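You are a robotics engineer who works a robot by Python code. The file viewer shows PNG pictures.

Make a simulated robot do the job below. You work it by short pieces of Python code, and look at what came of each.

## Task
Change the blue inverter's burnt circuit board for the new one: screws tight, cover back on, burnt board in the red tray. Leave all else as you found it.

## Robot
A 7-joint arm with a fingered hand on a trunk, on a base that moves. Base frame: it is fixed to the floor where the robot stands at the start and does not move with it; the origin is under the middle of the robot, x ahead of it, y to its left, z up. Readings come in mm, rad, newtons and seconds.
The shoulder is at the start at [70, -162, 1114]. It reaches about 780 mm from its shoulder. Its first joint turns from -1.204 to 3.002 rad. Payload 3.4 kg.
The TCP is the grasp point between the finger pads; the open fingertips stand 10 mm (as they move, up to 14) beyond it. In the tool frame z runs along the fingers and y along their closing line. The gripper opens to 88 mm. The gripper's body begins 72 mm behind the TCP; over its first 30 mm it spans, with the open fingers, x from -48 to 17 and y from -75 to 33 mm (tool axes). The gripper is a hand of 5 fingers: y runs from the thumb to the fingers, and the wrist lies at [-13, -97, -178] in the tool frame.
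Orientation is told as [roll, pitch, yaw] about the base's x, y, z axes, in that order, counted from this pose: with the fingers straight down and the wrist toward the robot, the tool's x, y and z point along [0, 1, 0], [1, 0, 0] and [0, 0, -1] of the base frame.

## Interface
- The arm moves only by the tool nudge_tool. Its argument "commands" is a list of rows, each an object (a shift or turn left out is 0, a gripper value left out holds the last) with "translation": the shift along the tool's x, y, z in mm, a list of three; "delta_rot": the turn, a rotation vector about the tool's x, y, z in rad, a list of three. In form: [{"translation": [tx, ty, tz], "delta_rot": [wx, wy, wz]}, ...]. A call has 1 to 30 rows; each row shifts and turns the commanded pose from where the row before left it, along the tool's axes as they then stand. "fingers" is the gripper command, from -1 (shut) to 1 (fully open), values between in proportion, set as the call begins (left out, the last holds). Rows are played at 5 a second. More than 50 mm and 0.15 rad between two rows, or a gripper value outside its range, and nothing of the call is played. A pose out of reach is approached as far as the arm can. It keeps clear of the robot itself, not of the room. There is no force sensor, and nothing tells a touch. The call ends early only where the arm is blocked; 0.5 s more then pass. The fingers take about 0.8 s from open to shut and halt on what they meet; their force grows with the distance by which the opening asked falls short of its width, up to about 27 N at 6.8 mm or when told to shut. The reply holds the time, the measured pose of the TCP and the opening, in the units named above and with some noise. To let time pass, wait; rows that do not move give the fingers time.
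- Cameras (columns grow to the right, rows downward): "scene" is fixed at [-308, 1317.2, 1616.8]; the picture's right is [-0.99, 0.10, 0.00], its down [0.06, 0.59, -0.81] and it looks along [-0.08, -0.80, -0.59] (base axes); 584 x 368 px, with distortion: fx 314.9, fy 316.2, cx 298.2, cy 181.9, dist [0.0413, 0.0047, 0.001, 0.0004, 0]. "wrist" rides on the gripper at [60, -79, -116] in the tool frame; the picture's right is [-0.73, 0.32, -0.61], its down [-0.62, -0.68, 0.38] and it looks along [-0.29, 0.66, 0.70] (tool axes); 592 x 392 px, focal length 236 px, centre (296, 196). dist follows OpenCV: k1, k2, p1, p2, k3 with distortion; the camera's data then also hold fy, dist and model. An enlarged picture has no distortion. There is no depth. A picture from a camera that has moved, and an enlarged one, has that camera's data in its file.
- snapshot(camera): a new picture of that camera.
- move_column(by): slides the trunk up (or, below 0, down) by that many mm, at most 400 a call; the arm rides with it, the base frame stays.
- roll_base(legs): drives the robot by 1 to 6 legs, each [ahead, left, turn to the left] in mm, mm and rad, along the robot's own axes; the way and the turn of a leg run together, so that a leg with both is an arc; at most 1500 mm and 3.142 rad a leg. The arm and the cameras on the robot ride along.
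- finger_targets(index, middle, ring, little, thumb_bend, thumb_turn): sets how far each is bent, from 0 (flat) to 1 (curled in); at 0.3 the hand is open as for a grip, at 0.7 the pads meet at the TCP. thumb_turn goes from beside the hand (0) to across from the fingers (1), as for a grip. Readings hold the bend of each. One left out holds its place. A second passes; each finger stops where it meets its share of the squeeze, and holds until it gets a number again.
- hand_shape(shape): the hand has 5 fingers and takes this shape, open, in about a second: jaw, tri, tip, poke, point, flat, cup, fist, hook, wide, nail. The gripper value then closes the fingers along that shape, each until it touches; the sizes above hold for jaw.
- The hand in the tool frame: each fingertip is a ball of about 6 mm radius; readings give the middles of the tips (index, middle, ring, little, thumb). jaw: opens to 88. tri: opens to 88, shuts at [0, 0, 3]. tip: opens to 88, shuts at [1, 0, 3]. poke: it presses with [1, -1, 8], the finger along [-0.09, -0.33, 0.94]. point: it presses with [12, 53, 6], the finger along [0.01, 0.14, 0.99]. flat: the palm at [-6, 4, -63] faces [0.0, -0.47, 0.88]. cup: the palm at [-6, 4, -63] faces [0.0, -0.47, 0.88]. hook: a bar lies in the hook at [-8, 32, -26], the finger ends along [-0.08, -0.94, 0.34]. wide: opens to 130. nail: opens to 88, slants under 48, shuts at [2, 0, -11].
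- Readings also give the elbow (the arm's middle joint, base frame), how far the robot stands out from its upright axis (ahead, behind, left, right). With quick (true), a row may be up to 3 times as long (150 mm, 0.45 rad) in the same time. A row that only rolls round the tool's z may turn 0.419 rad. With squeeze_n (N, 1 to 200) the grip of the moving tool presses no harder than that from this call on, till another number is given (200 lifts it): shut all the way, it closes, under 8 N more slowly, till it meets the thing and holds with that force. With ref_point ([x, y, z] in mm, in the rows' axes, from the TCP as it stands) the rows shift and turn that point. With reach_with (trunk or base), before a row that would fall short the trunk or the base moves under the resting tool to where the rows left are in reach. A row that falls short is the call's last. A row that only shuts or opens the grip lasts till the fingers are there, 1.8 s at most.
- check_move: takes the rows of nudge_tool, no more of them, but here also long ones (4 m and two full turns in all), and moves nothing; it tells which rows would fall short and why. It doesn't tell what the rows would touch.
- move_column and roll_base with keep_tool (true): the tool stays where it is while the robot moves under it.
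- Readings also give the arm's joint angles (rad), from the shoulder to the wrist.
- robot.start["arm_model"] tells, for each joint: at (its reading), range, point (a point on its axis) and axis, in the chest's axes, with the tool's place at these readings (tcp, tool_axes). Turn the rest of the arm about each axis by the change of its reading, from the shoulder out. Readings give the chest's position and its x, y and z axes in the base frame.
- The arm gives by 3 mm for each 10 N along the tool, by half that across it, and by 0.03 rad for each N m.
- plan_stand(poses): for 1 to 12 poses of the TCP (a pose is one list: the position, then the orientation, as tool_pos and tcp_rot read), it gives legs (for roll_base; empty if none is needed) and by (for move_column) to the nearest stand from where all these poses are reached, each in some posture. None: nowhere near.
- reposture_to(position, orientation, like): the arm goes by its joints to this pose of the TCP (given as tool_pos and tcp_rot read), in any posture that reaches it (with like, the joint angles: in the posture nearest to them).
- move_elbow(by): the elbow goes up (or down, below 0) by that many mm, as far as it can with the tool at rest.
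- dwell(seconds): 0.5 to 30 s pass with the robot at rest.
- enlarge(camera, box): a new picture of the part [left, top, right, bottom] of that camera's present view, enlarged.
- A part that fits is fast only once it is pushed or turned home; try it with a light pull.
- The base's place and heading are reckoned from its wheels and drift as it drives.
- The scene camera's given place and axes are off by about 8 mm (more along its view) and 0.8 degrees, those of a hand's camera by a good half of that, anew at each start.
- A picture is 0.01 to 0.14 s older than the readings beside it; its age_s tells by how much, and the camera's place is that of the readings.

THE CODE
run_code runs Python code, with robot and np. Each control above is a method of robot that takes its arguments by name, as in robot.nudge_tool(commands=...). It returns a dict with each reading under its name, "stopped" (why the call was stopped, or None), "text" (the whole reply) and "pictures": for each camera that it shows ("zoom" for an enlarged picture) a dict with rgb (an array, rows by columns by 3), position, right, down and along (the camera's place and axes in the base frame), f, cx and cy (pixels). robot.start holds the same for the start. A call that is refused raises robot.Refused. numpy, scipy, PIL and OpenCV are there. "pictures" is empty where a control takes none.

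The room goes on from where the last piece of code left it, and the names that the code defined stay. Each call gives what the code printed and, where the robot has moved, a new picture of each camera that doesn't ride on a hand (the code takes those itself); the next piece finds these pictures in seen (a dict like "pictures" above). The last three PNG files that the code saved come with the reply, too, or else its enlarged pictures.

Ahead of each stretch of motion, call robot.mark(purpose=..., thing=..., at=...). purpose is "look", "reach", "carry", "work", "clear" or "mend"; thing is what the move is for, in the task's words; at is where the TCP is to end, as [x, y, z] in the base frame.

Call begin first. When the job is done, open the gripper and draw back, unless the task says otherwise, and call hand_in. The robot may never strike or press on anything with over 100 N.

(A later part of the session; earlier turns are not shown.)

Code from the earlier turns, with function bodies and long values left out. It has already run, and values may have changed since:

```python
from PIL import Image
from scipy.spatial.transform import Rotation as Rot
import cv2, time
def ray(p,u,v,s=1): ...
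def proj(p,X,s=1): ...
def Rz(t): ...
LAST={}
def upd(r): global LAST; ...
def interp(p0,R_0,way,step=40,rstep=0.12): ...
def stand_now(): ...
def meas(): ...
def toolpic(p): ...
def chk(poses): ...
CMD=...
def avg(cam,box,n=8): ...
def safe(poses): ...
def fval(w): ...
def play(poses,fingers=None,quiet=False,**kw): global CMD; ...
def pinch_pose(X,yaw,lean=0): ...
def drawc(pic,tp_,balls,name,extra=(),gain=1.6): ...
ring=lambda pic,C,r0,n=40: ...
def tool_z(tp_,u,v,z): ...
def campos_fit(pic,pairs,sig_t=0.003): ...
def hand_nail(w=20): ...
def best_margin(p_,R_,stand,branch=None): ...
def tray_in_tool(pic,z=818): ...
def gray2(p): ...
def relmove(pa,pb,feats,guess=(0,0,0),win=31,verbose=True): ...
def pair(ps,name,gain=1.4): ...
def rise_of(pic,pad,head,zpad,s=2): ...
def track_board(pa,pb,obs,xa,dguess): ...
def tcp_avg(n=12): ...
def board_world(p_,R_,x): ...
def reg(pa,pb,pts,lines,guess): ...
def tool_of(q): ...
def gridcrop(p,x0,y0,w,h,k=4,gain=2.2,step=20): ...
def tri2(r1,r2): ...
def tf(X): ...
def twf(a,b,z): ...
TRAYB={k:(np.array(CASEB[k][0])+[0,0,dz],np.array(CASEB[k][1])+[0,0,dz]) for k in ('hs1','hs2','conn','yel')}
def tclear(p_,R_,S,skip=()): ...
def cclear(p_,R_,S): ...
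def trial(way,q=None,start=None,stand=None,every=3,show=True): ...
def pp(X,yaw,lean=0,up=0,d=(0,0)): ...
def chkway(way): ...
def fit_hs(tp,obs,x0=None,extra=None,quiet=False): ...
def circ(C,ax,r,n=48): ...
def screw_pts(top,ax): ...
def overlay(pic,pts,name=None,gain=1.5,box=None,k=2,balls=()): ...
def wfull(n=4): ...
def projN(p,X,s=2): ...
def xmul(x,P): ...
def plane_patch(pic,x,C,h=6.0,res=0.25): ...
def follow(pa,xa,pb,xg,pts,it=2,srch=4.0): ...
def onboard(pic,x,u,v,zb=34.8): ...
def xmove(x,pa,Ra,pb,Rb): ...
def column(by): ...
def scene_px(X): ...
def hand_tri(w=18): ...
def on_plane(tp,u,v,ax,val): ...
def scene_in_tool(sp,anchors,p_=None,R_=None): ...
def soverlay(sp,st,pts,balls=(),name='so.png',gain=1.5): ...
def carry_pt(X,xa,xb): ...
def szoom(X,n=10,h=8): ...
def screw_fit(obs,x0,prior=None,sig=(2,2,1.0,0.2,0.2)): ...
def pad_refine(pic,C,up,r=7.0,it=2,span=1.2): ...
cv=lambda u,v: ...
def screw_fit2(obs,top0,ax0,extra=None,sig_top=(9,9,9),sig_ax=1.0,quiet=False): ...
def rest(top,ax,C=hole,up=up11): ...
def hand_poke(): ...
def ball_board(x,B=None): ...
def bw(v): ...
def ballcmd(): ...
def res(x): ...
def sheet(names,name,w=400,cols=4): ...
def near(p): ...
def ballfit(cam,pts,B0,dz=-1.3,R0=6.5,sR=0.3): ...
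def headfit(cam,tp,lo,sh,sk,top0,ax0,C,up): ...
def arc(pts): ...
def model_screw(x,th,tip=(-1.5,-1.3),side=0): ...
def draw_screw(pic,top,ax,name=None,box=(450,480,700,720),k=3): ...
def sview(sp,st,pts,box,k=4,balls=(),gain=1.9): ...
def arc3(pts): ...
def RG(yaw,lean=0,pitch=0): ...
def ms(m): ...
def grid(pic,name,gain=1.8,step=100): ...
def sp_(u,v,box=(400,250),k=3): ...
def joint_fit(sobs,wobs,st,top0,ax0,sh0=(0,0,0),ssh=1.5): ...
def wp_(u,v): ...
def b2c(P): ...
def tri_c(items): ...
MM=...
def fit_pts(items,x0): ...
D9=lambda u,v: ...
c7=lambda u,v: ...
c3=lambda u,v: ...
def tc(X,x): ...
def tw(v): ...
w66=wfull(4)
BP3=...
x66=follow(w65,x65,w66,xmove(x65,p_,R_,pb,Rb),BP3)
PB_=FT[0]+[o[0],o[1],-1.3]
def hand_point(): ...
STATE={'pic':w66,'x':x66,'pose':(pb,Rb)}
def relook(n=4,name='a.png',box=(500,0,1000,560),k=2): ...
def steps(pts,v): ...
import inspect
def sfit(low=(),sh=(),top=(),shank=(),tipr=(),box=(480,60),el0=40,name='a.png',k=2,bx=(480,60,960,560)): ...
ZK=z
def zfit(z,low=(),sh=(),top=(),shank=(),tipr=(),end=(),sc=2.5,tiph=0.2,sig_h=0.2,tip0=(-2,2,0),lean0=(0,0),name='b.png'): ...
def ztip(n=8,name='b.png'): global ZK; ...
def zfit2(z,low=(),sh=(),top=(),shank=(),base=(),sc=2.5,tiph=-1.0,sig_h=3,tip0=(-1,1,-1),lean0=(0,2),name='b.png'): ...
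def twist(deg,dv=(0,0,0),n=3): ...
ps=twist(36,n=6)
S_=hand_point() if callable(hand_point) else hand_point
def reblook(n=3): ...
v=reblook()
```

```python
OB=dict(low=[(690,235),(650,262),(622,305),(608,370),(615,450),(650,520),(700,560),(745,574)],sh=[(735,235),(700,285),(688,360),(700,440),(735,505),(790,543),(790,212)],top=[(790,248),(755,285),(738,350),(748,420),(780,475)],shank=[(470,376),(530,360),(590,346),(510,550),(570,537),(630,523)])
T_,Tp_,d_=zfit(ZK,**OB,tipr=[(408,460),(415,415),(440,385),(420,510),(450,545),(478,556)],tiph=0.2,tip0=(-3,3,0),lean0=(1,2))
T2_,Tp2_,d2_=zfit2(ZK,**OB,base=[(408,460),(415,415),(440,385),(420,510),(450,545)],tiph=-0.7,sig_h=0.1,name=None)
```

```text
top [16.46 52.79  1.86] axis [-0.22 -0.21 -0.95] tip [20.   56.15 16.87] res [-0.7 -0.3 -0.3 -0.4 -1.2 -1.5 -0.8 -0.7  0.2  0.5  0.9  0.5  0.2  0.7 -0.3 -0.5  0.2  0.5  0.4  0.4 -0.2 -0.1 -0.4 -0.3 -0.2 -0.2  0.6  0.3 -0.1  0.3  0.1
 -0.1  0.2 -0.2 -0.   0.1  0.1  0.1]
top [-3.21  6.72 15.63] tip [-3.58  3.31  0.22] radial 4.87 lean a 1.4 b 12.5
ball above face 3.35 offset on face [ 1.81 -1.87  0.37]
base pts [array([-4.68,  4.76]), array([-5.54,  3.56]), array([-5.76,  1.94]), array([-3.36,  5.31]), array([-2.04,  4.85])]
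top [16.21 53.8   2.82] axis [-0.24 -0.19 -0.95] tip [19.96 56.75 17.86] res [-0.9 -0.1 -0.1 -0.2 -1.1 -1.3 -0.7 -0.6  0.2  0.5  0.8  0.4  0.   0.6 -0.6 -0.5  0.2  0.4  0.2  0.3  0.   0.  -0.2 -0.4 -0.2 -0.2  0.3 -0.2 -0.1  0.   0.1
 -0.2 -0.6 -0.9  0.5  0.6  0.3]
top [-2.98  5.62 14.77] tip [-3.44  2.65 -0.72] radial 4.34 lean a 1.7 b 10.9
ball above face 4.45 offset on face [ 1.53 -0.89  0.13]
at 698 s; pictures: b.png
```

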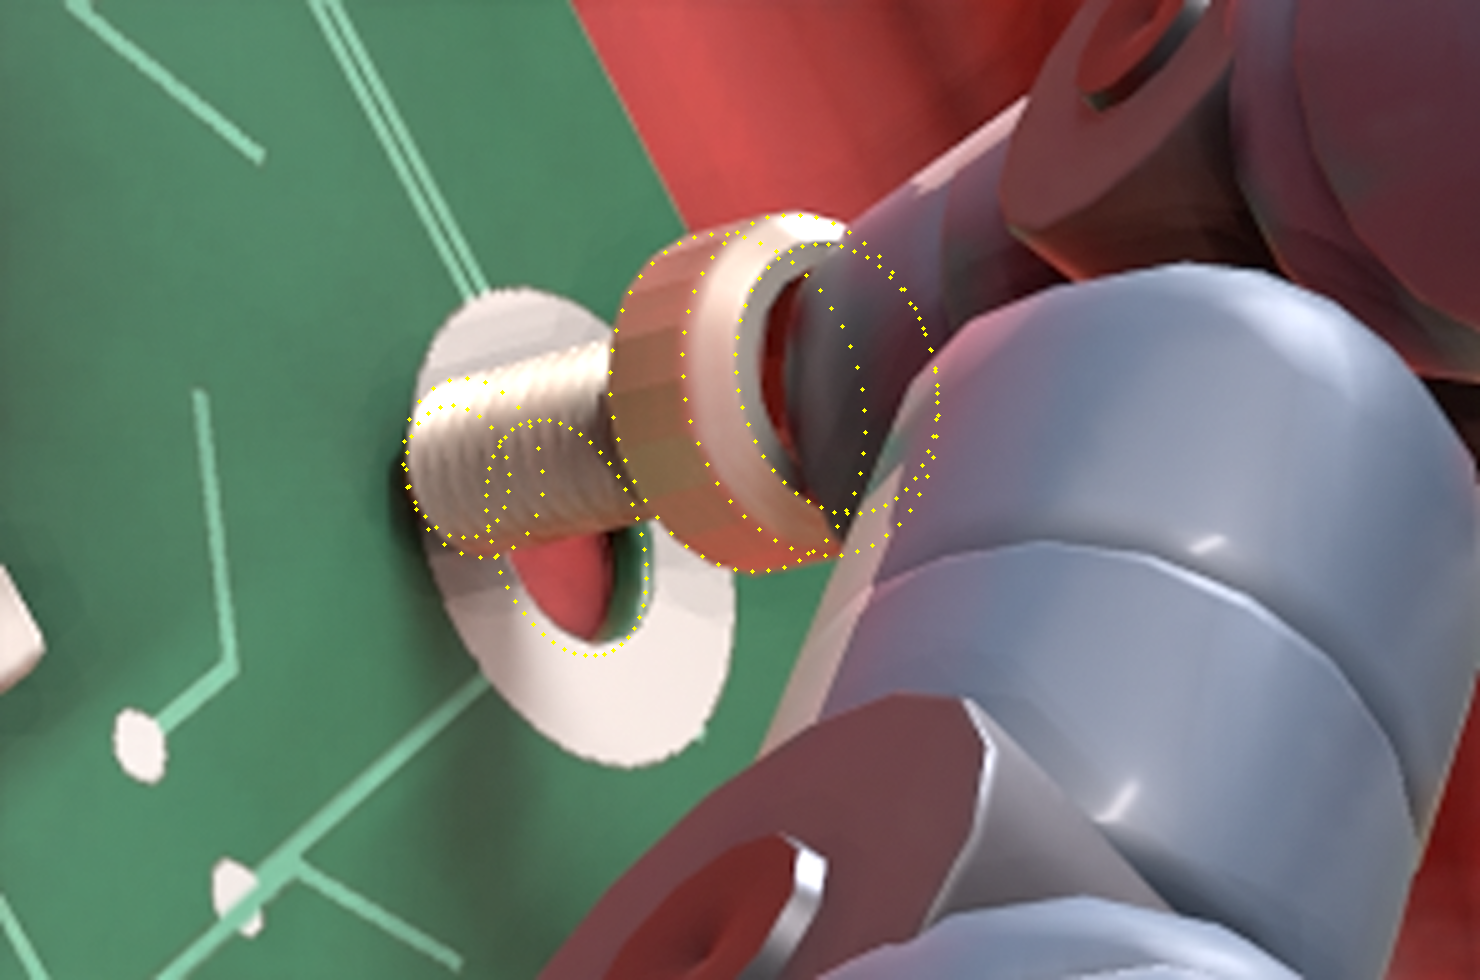

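```python
robot.mark(purpose='mend',thing='screw',at=[631,361,827])
steps([v+[-0.1,-1.2,0.2],v+[-0.3,-2.4,0.4],v+[-0.4,-3.5,0.6]],v)
v=reblook(); ztip()
```

```text
t 699.1 pos [632.3, 359.5, 826.8] err [-1.74 -1.15 -1.5 ] [ 0.49 -0.46  0.84] w 80.5 q [0.644, 0.438, -0.459, 0.845, -1.92, 0.953, 1.676] h 1288.8
follow: n 11 rms 0.19 x [ 81.57  33.38 -35.16] [ 2.13 14.83 14.12]
ball [-1.16  2.89 19.54] reading [12.5, 52.2, 0.0] hole world [600.72 407.14 805.18]
at 699 s; pictures: scene, b.png
```

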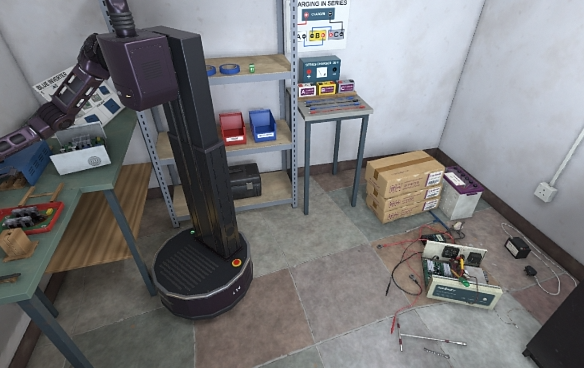

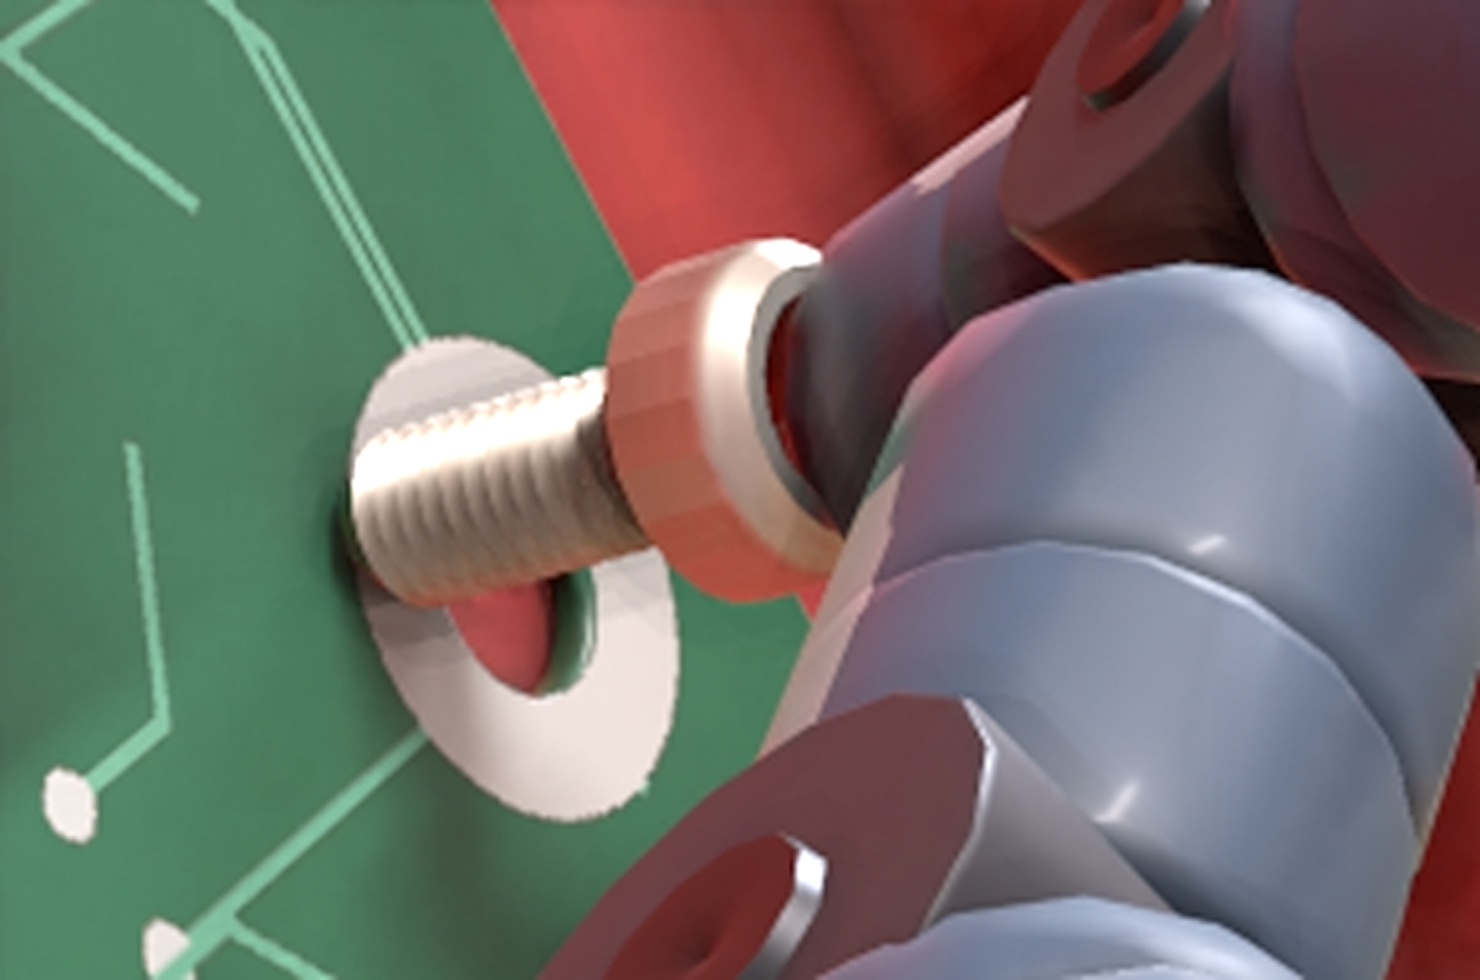

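```python
OB=dict(low=[(680,264),(640,283),(615,330),(606,400),(618,470),(650,537),(700,587),(738,602)],sh=[(735,255),(705,300),(696,370),(706,440),(735,510),(785,562),(785,237)],top=[(800,267),(765,295),(748,360),(756,430),(785,490),(820,526)],shank=[(420,421),(500,397),(570,376),(460,599),(540,579),(620,556)])
T_,Tp_,d_=zfit(ZK,**OB,tipr=[(351,500),(358,462),(380,436),(362,555),(390,590),(420,606)],tiph=0.1,tip0=(-3,3,0),lean0=(0,0))
T2_,Tp2_,d2_=zfit2(ZK,**OB,base=[(351,500),(358,462),(380,436),(362,555),(390,590)],tiph=-0.7,sig_h=0.1,name=None)
```

```text
top [16.22 52.17  1.97] axis [-0.29 -0.06 -0.96] tip [20.8  53.11 17.04] res [-0.3 -0.7 -0.3 -0.4 -0.5 -0.4 -0.3 -0.5  0.2  0.3  0.6  0.5  0.1  0.2 -0.6 -0.2  0.2  0.4  0.1 -0.  -0.4 -0.1  0.   0.1 -0.1  0.1 -0.2  0.2  0.3  0.3 -0.1
  0.2 -0.1  0.  -0.2 -0.  -0.   0.1  0.1]
top [-2.66  4.56 15.86] tip [-3.44  3.72  0.12] radial 5.06 lean a 2.8 b 3.1
ball above face 3.66 offset on face [ 1.32 -1.87  0.04]
base pts [array([-4.67,  4.71]), array([-5.37,  3.66]), array([-5.54,  2.27]), array([-3.27,  5.41]), array([-2.  ,  5.05])]
top [15.97 53.14  2.89] axis [-0.3  -0.05 -0.95] tip [20.63 53.85 17.95] res [-0.6 -0.7 -0.2 -0.4 -0.5 -0.4 -0.3 -0.6  0.2  0.4  0.6  0.4  0.   0.1 -0.9 -0.4  0.4  0.5  0.  -0.1 -0.5  0.1  0.2  0.3 -0.1  0.1 -0.1  0.1 -0.  -0.1 -0.1
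 -0.1 -0.1 -0.6 -0.7  0.2  0.6  0.3]
top [-2.44  3.5  15.04] tip [-3.23  2.89 -0.71] radial 4.34 lean a 2.9 b 2.2
ball above face 4.54 offset on face [ 1.04 -0.78 -0.02]
at 699 s; pictures: b.png
```

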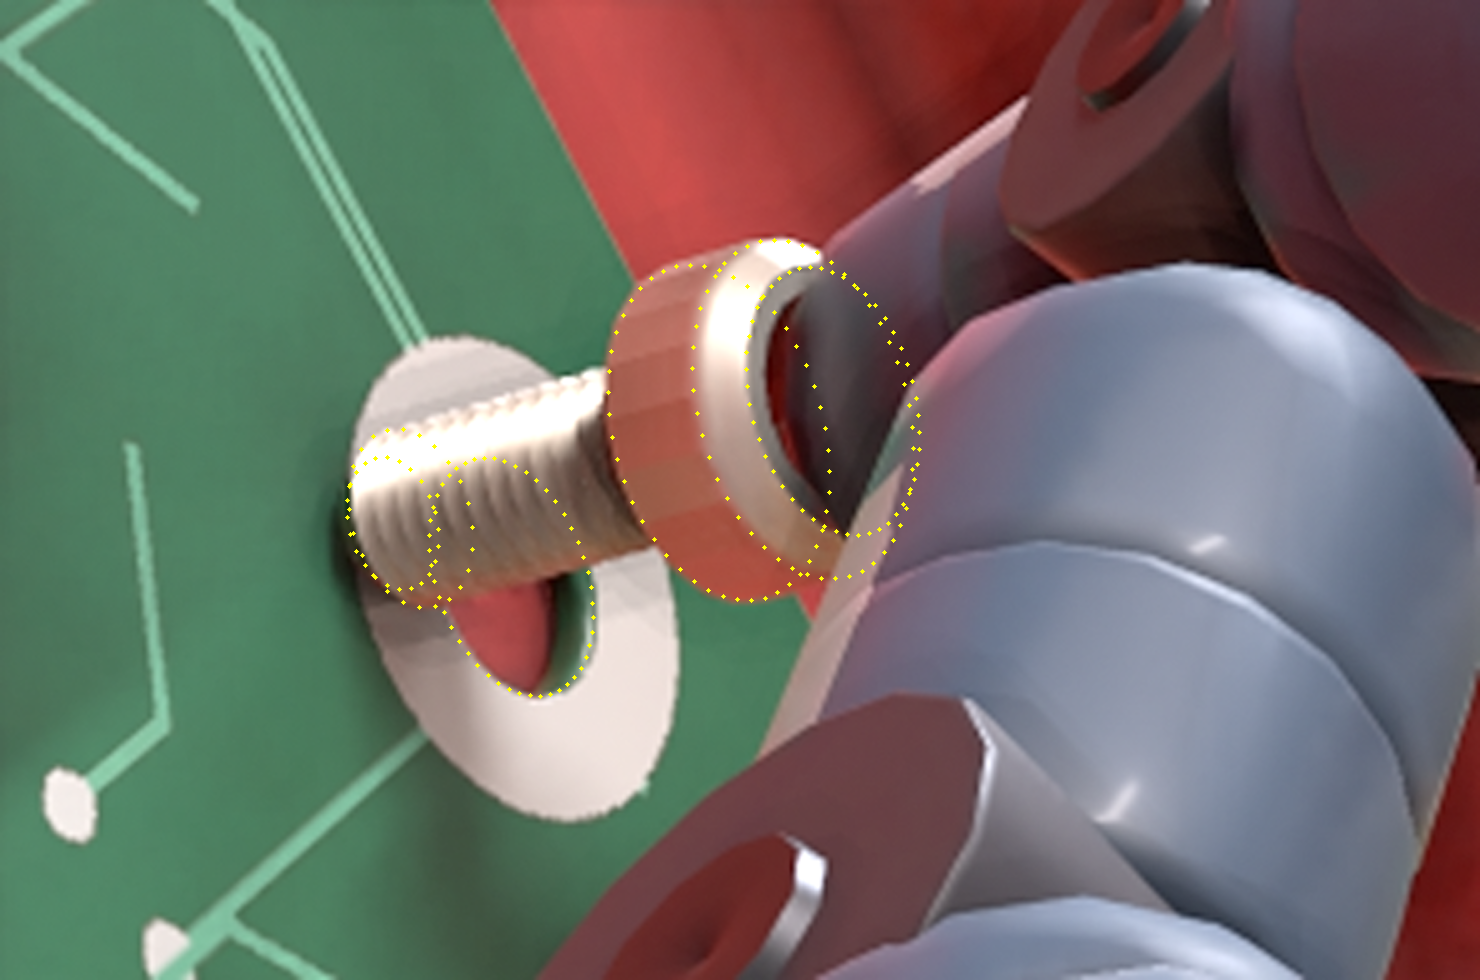

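```python
steps([v+[-0.5,-0.4,0.3],v+[-1.0,-0.8,0.7]],v)
v=reblook(); ztip()
```

```text
t 699.9 pos [630.5, 359.4, 829.1] err [-2.45 -1.92  0.1 ] [ 0.49 -0.46  0.84] w 80.5 q [0.639, 0.442, -0.463, 0.862, -1.925, 0.953, 1.689] h 1288.8
follow: n 11 rms 0.20 x [ 80.35  32.18 -33.79] [ 2.14 14.82 14.11]
ball [-2.94  2.12 20.56] reading [12.5, 52.2, 0.0] hole world [600.78 406.51 806.46]
at 700 s; pictures: scene, b.png
```

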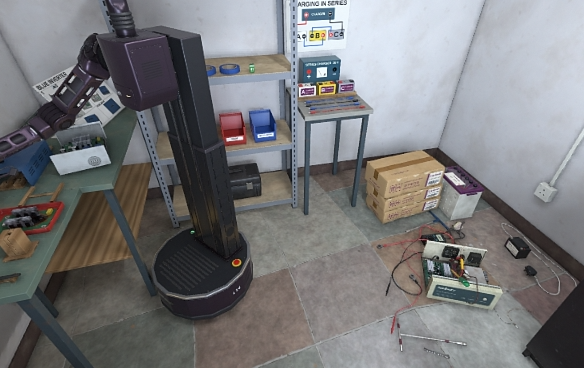

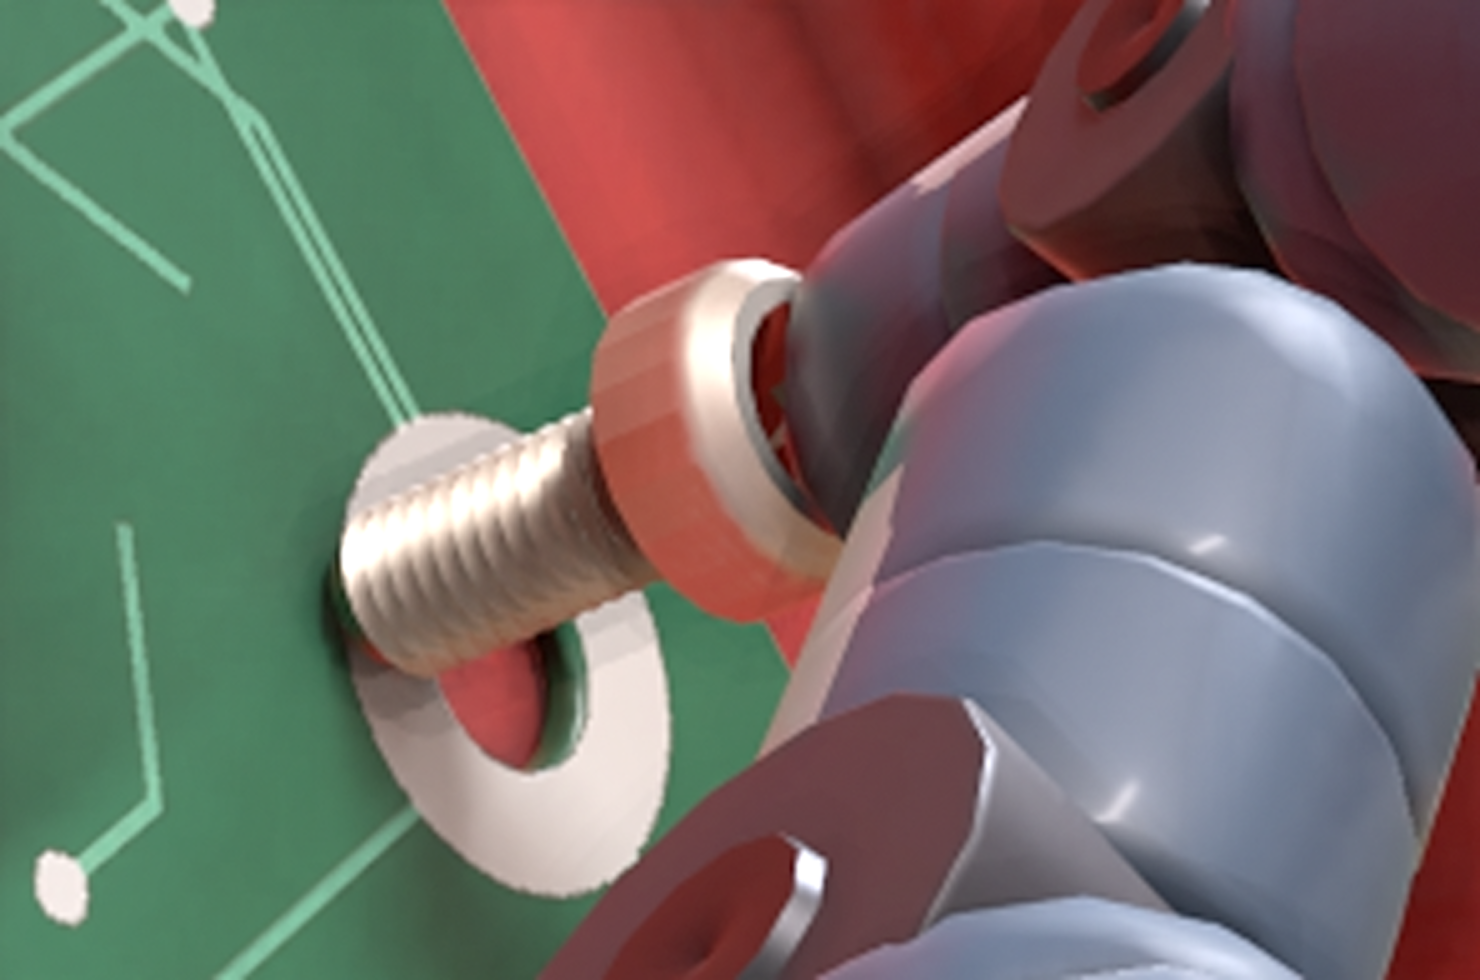

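```python
OB=dict(low=[(640,302),(608,322),(593,370),(594,440),(615,510),(655,572),(700,610),(738,622)],sh=[(705,285),(686,330),(684,390),(700,460),(735,525),(785,572),(755,258)],top=[(780,280),(745,300),(732,350),(740,415),(768,478),(810,520)],shank=[(420,483),(500,447),(570,418),(470,657),(550,625),(630,592)])
T_,Tp_,d_=zfit(ZK,**OB,tipr=[(341,565),(345,530),(362,508),(355,615),(385,658),(415,674)],tiph=0.05,tip0=(-3,3,0),lean0=(0,0))
```

```text
top [16.09 52.69  3.07] axis [-0.22  0.04 -0.97] tip [19.62 52.09 18.44] res [ 0.  -1.  -0.5 -0.7 -1.1 -0.9 -0.8 -0.3  1.   1.1  0.8  0.3  0.   0.  -0.7 -0.6 -0.4  0.3  0.4  0.2  0.8 -0.3 -0.1 -0.4 -0.2 -0.1 -0.1  0.3  0.1 -0.   0.4
  0.1 -0.1  0.1  0.  -0.   0.  -0.   0.2]
top [-4.17  3.19 15.84] tip [-3.51  3.55  0.08] radial 5.00 lean a -2.4 b -1.3
ball above face 4.68 offset on face [ 1.43 -0.96  0.04]
at 700 s; pictures: b.png
```

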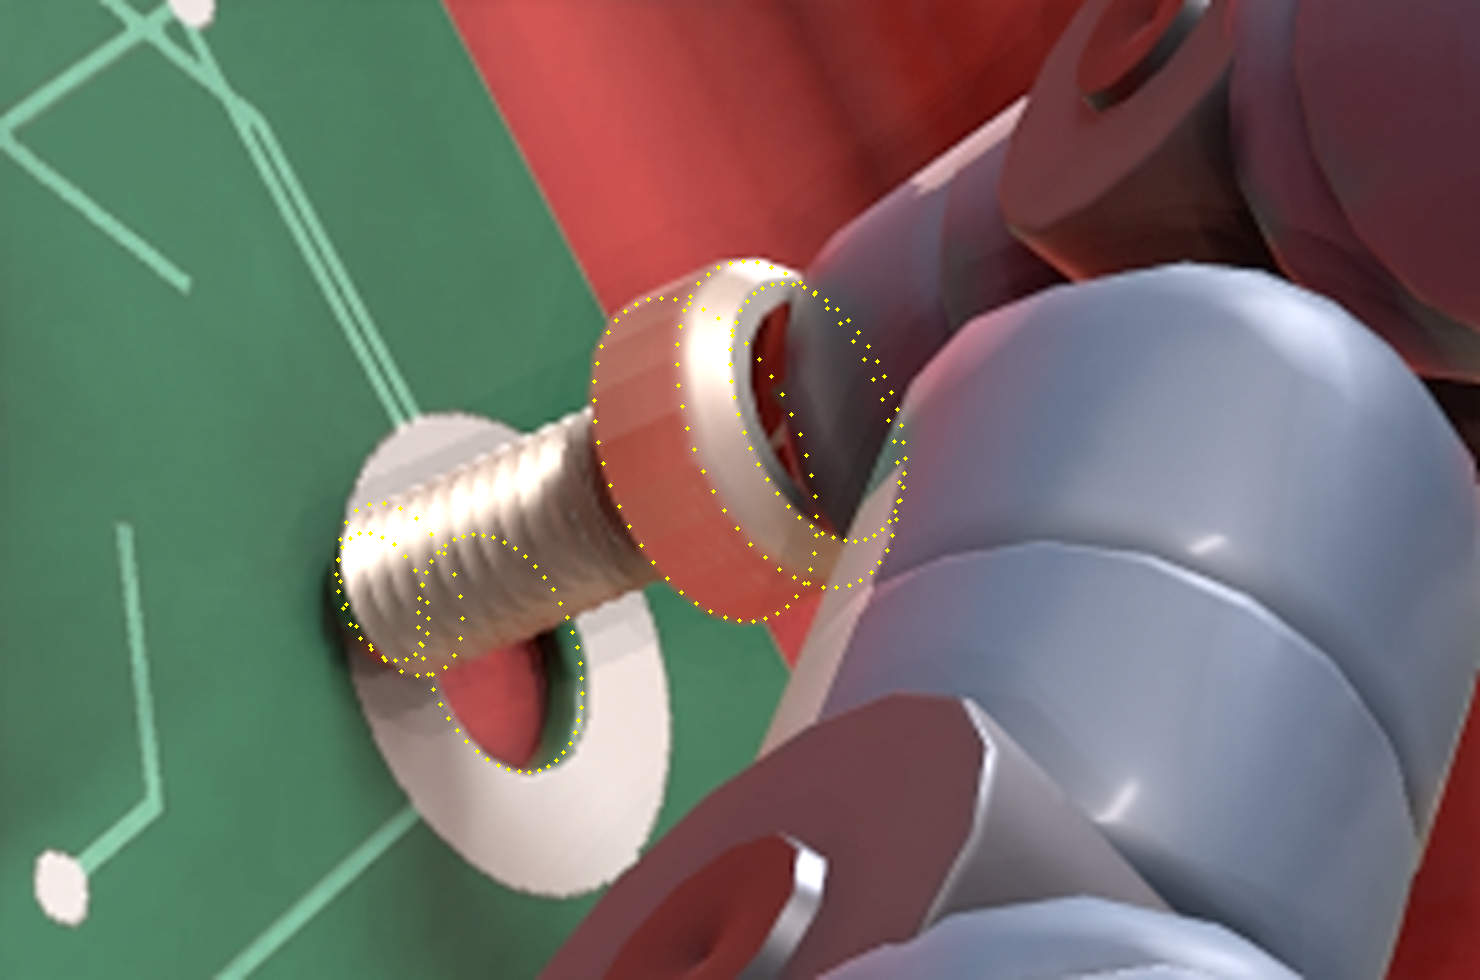

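```python
robot.mark(purpose='clear',thing='screw',at=[630,359,843])
column(14)
v=reblook()
cam=toolpic(STATE['pic']); x=STATE['x']
def bt(a,b,h): return xmul(STATE['x'],np.array([[-a-68.5,40.75-b,34.8-h]]))[0]
def zat(X,n=8,name='b.png'):
    global ZK
    c=proj(toolpic(STATE['pic']),X,1); ZK=avg('wrist',[int(c[0]-24),int(c[1]-16),int(c[0]+24),int(c[1]+16)],n)
    im=np.clip(255*(ZK['rgb']/255*1.5)**0.8,0,255).astype(np.uint8)
    if name: Image.fromarray(cv2.resize(im,None,fx=2.5,fy=2.5,interpolation=cv2.INTER_CUBIC)).save(name)
zat(bt(-3.5,3.5,9))
```

```text
col t 700.7 [629.4 360.8 842. ] err [-3.55 -0.52 -1.  ] [0.637, 0.447, -0.466, 0.88, -1.927, 0.956, 1.707] 1299.2 None
follow: n 11 rms 0.23 x [ 83.69  31.54 -20.18] [ 2.14 14.82 14.1 ]
ball [-3.34  1.65 34.57] reading [12.5, 52.2, 0.0] hole world [600.07 407.47 805.34]
at 701 s; pictures: scene, b.png
```

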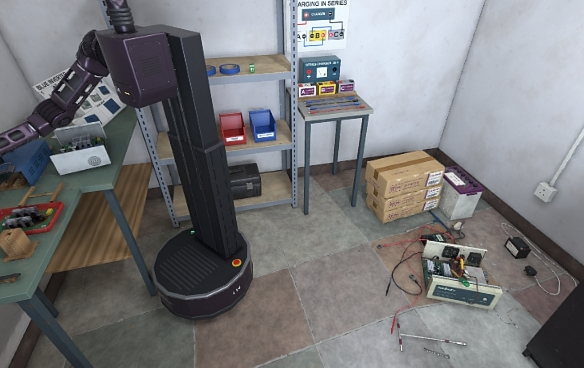

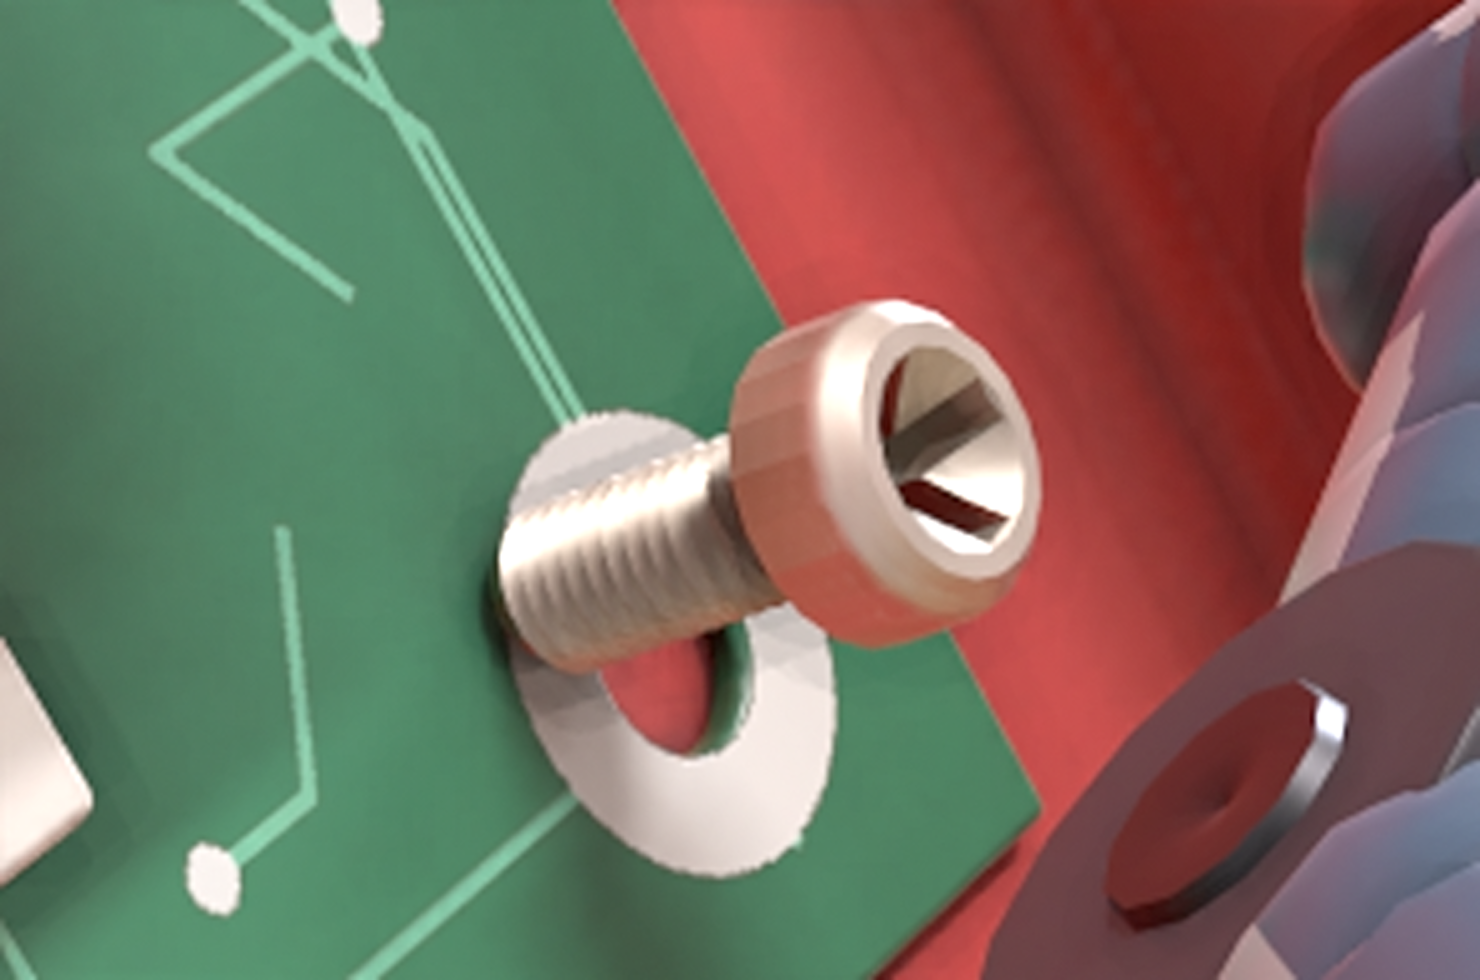

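```python
OB=dict(low=[(770,340),(742,375),(730,440),(738,505),(765,570),(805,620),(850,645)],sh=[(845,315),(822,370),(818,430),(835,500),(870,565),(920,610),(890,299),(1000,598)],top=[(915,322),(880,340),(862,400),(872,470),(905,535),(950,574),(1000,572),(1035,520),(1035,440),(1000,365)],shank=[(570,490),(640,464),(710,439),(620,660),(700,632),(770,606)])
T_,Tp_,d_=zfit(ZK,**OB,tipr=[(498,575),(503,535),(520,510),(512,620),(545,660),(578,673)],tiph=0.0,tip0=(-3,3,0),lean0=(0,0),name='a.png')
SB=(T_+Tp_)/2; SB[2]=0; print(SB)
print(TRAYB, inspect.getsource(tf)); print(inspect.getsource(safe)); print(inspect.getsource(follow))
```

```text
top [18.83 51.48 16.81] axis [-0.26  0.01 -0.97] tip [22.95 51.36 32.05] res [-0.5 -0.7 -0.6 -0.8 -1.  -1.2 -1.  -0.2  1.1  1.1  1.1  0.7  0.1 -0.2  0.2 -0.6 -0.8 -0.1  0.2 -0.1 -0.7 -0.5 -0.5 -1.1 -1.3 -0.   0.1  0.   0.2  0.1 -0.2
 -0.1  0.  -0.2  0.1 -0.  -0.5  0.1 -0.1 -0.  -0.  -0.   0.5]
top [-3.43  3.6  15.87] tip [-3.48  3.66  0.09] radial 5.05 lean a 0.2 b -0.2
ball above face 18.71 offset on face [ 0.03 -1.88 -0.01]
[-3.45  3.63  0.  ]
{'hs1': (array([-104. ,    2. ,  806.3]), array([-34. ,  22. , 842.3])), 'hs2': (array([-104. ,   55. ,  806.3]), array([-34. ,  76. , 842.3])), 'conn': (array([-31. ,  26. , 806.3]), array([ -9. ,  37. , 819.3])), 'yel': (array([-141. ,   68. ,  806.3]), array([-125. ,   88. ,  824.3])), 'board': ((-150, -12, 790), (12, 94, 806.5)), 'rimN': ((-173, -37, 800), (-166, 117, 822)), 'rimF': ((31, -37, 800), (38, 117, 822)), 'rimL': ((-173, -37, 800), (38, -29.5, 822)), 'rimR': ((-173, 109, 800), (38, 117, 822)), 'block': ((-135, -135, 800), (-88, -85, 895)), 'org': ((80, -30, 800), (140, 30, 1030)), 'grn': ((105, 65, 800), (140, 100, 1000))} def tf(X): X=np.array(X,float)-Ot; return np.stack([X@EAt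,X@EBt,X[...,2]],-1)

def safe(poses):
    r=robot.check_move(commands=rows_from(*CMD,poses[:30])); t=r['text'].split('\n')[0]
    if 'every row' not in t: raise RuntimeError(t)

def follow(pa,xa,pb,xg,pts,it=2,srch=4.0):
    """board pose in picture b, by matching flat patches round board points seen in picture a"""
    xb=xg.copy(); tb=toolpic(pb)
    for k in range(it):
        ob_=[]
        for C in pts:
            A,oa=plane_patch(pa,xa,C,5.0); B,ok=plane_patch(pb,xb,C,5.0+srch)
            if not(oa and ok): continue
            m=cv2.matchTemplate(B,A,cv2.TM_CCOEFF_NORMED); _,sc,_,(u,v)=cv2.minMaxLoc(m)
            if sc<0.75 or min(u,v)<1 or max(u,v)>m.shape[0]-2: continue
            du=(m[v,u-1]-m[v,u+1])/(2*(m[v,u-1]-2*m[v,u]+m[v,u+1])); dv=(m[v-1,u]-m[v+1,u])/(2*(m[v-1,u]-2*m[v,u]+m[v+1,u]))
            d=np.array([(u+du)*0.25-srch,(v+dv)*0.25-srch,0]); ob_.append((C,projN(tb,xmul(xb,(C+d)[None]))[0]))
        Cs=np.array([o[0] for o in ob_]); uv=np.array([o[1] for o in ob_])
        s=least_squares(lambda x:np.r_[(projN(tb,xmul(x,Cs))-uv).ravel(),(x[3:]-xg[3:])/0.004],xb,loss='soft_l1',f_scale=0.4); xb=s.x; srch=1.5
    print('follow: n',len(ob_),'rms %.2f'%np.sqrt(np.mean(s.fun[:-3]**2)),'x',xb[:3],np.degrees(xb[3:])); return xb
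at 701 s; pictures: a.png
```

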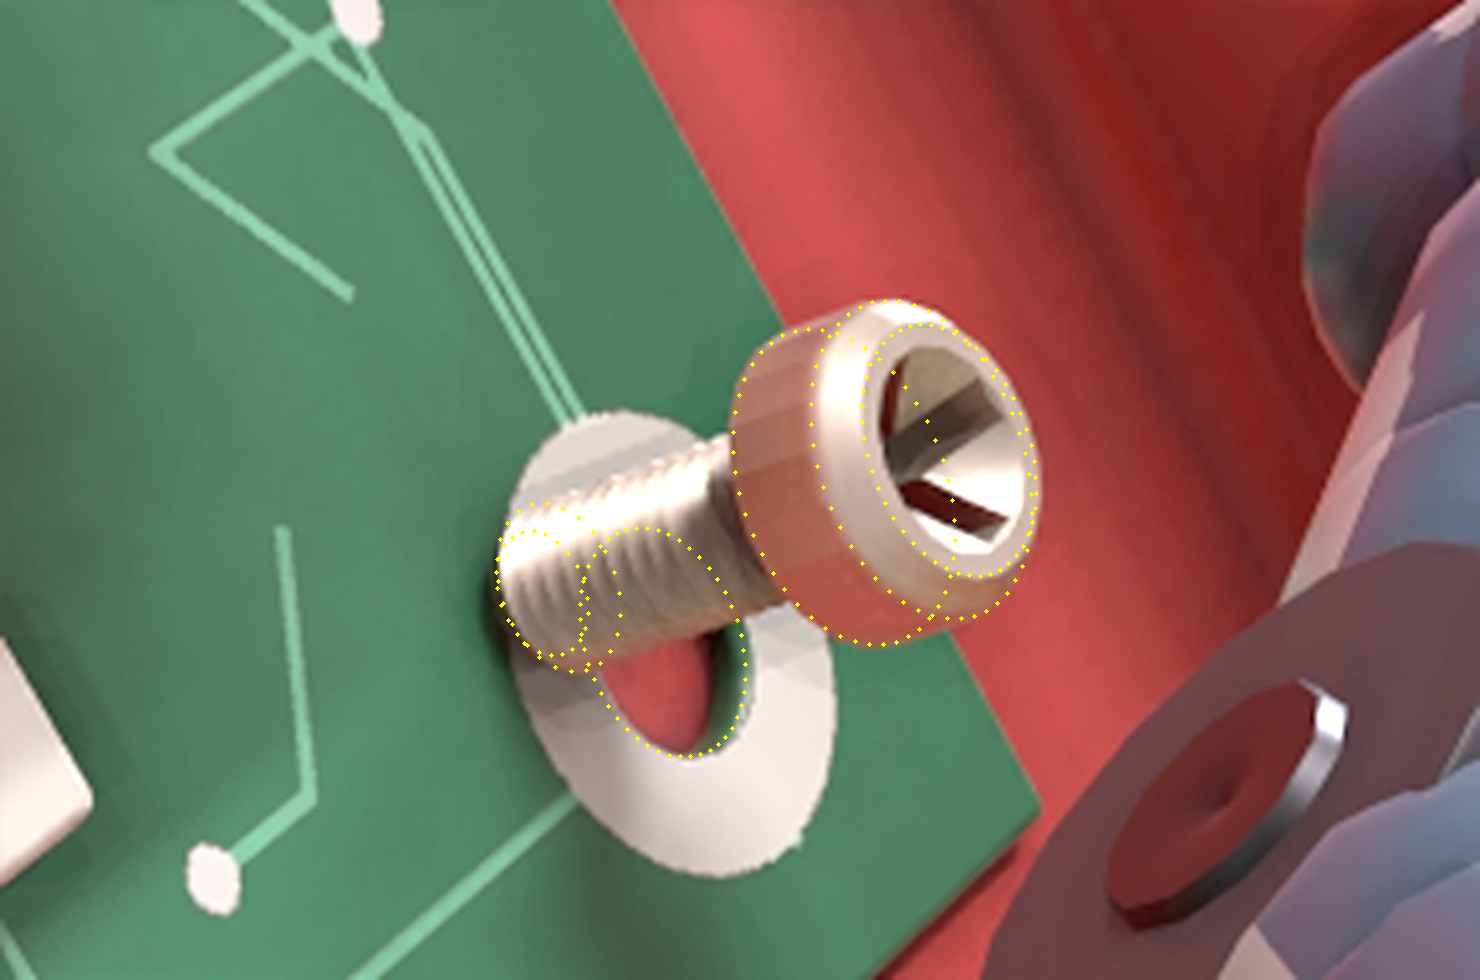

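```python
k_=avg('wrist',[205,140,335,226],4); grid(k_,'a.png',1.8)
```

```text
at 701 s; pictures: a.png
```

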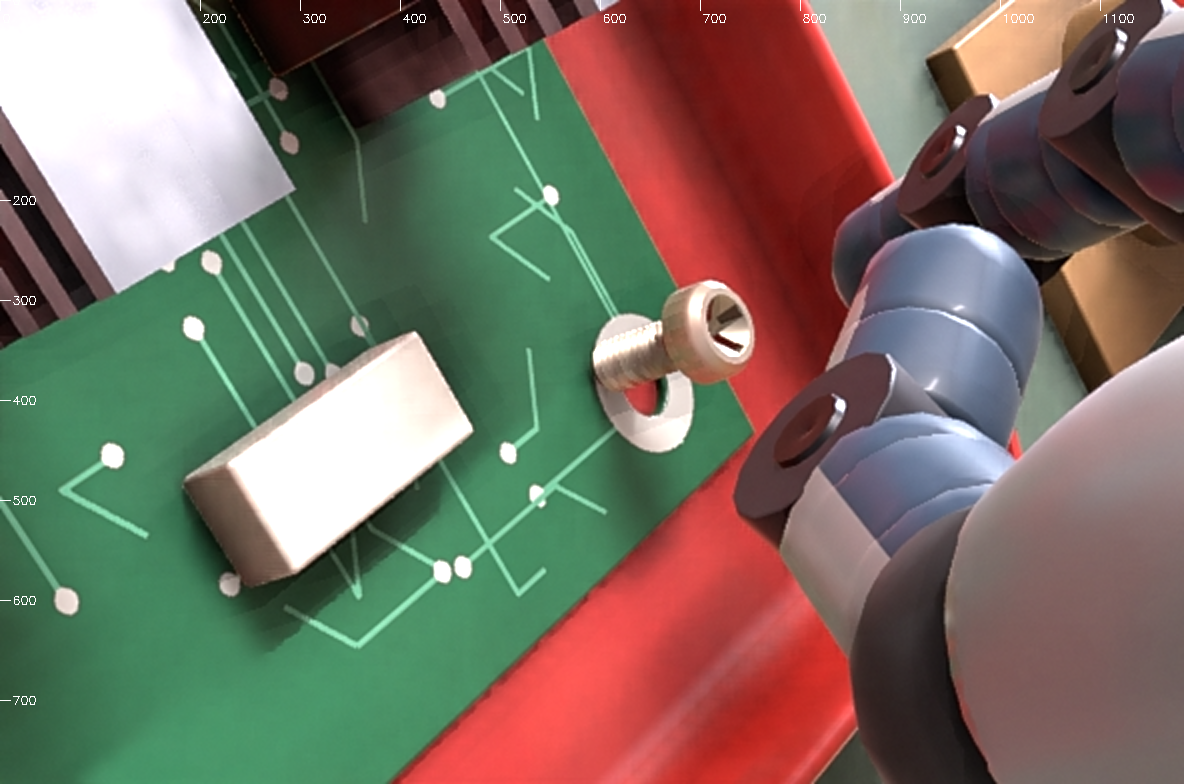

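```python
cam=toolpic(k_); n_=bt(0,0,1)-bt(0,0,0)
def onb(cam,px,h):
    o,d=ray(cam,*px,2); return tc(o+d*((bt(0,0,h)-o)@n_)/(d@n_),STATE['x'])
print(onb(cam,(183,483),0),onb(cam,(250,587),0))
for h in (5,6,7,8): print(h,[onb(cam,q,h)[:2].round(1) for q in [(228,462),(294,572),(472,432),(414,332)]])
pm,Rm=meas(); SBW=pm+Rm@bt(*SB); print('screw base world',SBW)
for yaw in (80,90,97,105):
    R_=RG(yaw,0,0); pg=SBW+[0,0,10.7]-R_@np.array([1.3,2.0,0])
    for dz in (0,-25):
        st_=list(stand_now()); 
        print(yaw,pg,end=' '); break
    P_,Q_=trial([(pg+[0,0,45],R_),(pg,R_)],show=False)
```

```text
[-17.89  52.61   0.  ] [-8.14 52.47  0.  ]
5 [array([-18. ,  51.7]), array([-8.1, 51.9]), array([-8., 28.]), array([-17.9,  28. ])]
6 [array([-18.2,  52.5]), array([-8.3, 52.7]), array([-8.2, 28.9]), array([-18. ,  28.9])]
7 [array([-18.3,  53.3]), array([-8.5, 53.5]), array([-8.4, 29.9]), array([-18.2,  29.9])]
8 [array([-18.5,  54.1]), array([-8.8, 54.2]), array([-8.7, 30.8]), array([-18.4,  30.8])]
screw base world [597.13 403.41 805.36]
80 [598.07 401.22 816.06] n 7 minmargin 0.37 maxdq 0.19 maxE 0.0 min|q6| 0.81 end [ 0.63  0.31 -0.46  0.83 -2.23  0.81  2.46] sw -35
90 [598.43 401.41 816.06] n 6 minmargin 0.43 maxdq 0.16 maxE 0.0 min|q6| 0.86 end [ 0.71  0.29 -0.47  0.67 -2.06  0.86  2.15] sw -36
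97 [598.67 401.59 816.06] n 5 minmargin 0.39 maxdq 0.21 maxE 0.0 min|q6| 0.91 end [ 0.79  0.26 -0.46  0.5  -1.96  0.91  1.91] sw -35
105 [598.91 401.82 816.06] n 5 minmargin 0.17 maxdq 0.30 maxE 6.5 min|q6| 0.96 end [ 0.92  0.2  -0.45  0.2  -1.87  0.96  1.6 ] sw -31
at 701 s; pictures: none, as the robot has not moved
```

```python
RN=RG(85,0,0); err=np.array([-2.8,-1.0,-1.0])
pg=SBW+[0,0,10.7]-RN@np.array([1.3,2.0,0])
robot.mark(purpose='reach',thing='screw',at=pg.round(0).tolist())
ps=interp(*CMD,[(CMD[0]+[-6,7,12],Rot.from_rotvec(Rot.from_matrix(RN@CMD[1].T).as_rotvec()*0.2).as_matrix()@CMD[1]),(pg-err+[0,0,42],RN)],step=25,rstep=0.11)
safe(ps); play(ps)
r=upd(robot.hand_shape(shape='tri')); print(r['fingertips'],r['width'])
play([(pg-err+[0,0,z_],RN) for z_ in (42,40,37,34,31,28)],fingers=fval(17),squeeze_n=5)
print(LAST['fingertips'])
v=reblook(); zat(bt(*SB)+(bt(0,0,10)-bt(0,0,0))); grid(STATE['pic'],'a.png',1.6)
print('screw base in tool',bt(*SB))
```

```text
t 702.1 pos [598.8, 400.7, 858.2] err [-2.25 -1.61 -0.86] [ 0.41 -0.61  0.6 ] w 80.5 q [0.63, 0.379, -0.476, 1.014, -2.201, 0.946, 2.478] h 1299.1
[[8.0, 49.1, 3.1], [-7.0, 41.9, 3.8], [-21.4, -6.0, -47.5], [-29.8, -7.4, -53.0], [2.1, -45.6, 3.5]] 80.5
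t 705.6 pos [597.7, 400.4, 843.9] err [-3.35 -1.91 -1.16] [ 0.52 -0.62  0.65] w 15.1 q [0.637, 0.356, -0.476, 0.939, -2.18, 0.906, 2.421] h 1299.1
[[6.5, 14.0, 4.0], [-7.5, 13.9, 2.9], [-20.7, -5.7, -45.8], [-30.2, -6.8, -52.5], [0.3, -15.3, 2.7]]
follow: n 6 rms 0.42 x [ 56.02 -47.75   1.76] [  0.6    0.93 -11.92]
ball [ -6.02 -49.43  39.53] reading [6.5, 14.0, 4.0] hole world [600.59 406.42 805.89]
screw base in tool [ 0.58  1.58 38.  ]
at 706 s; pictures: scene, b.png, a.png
```

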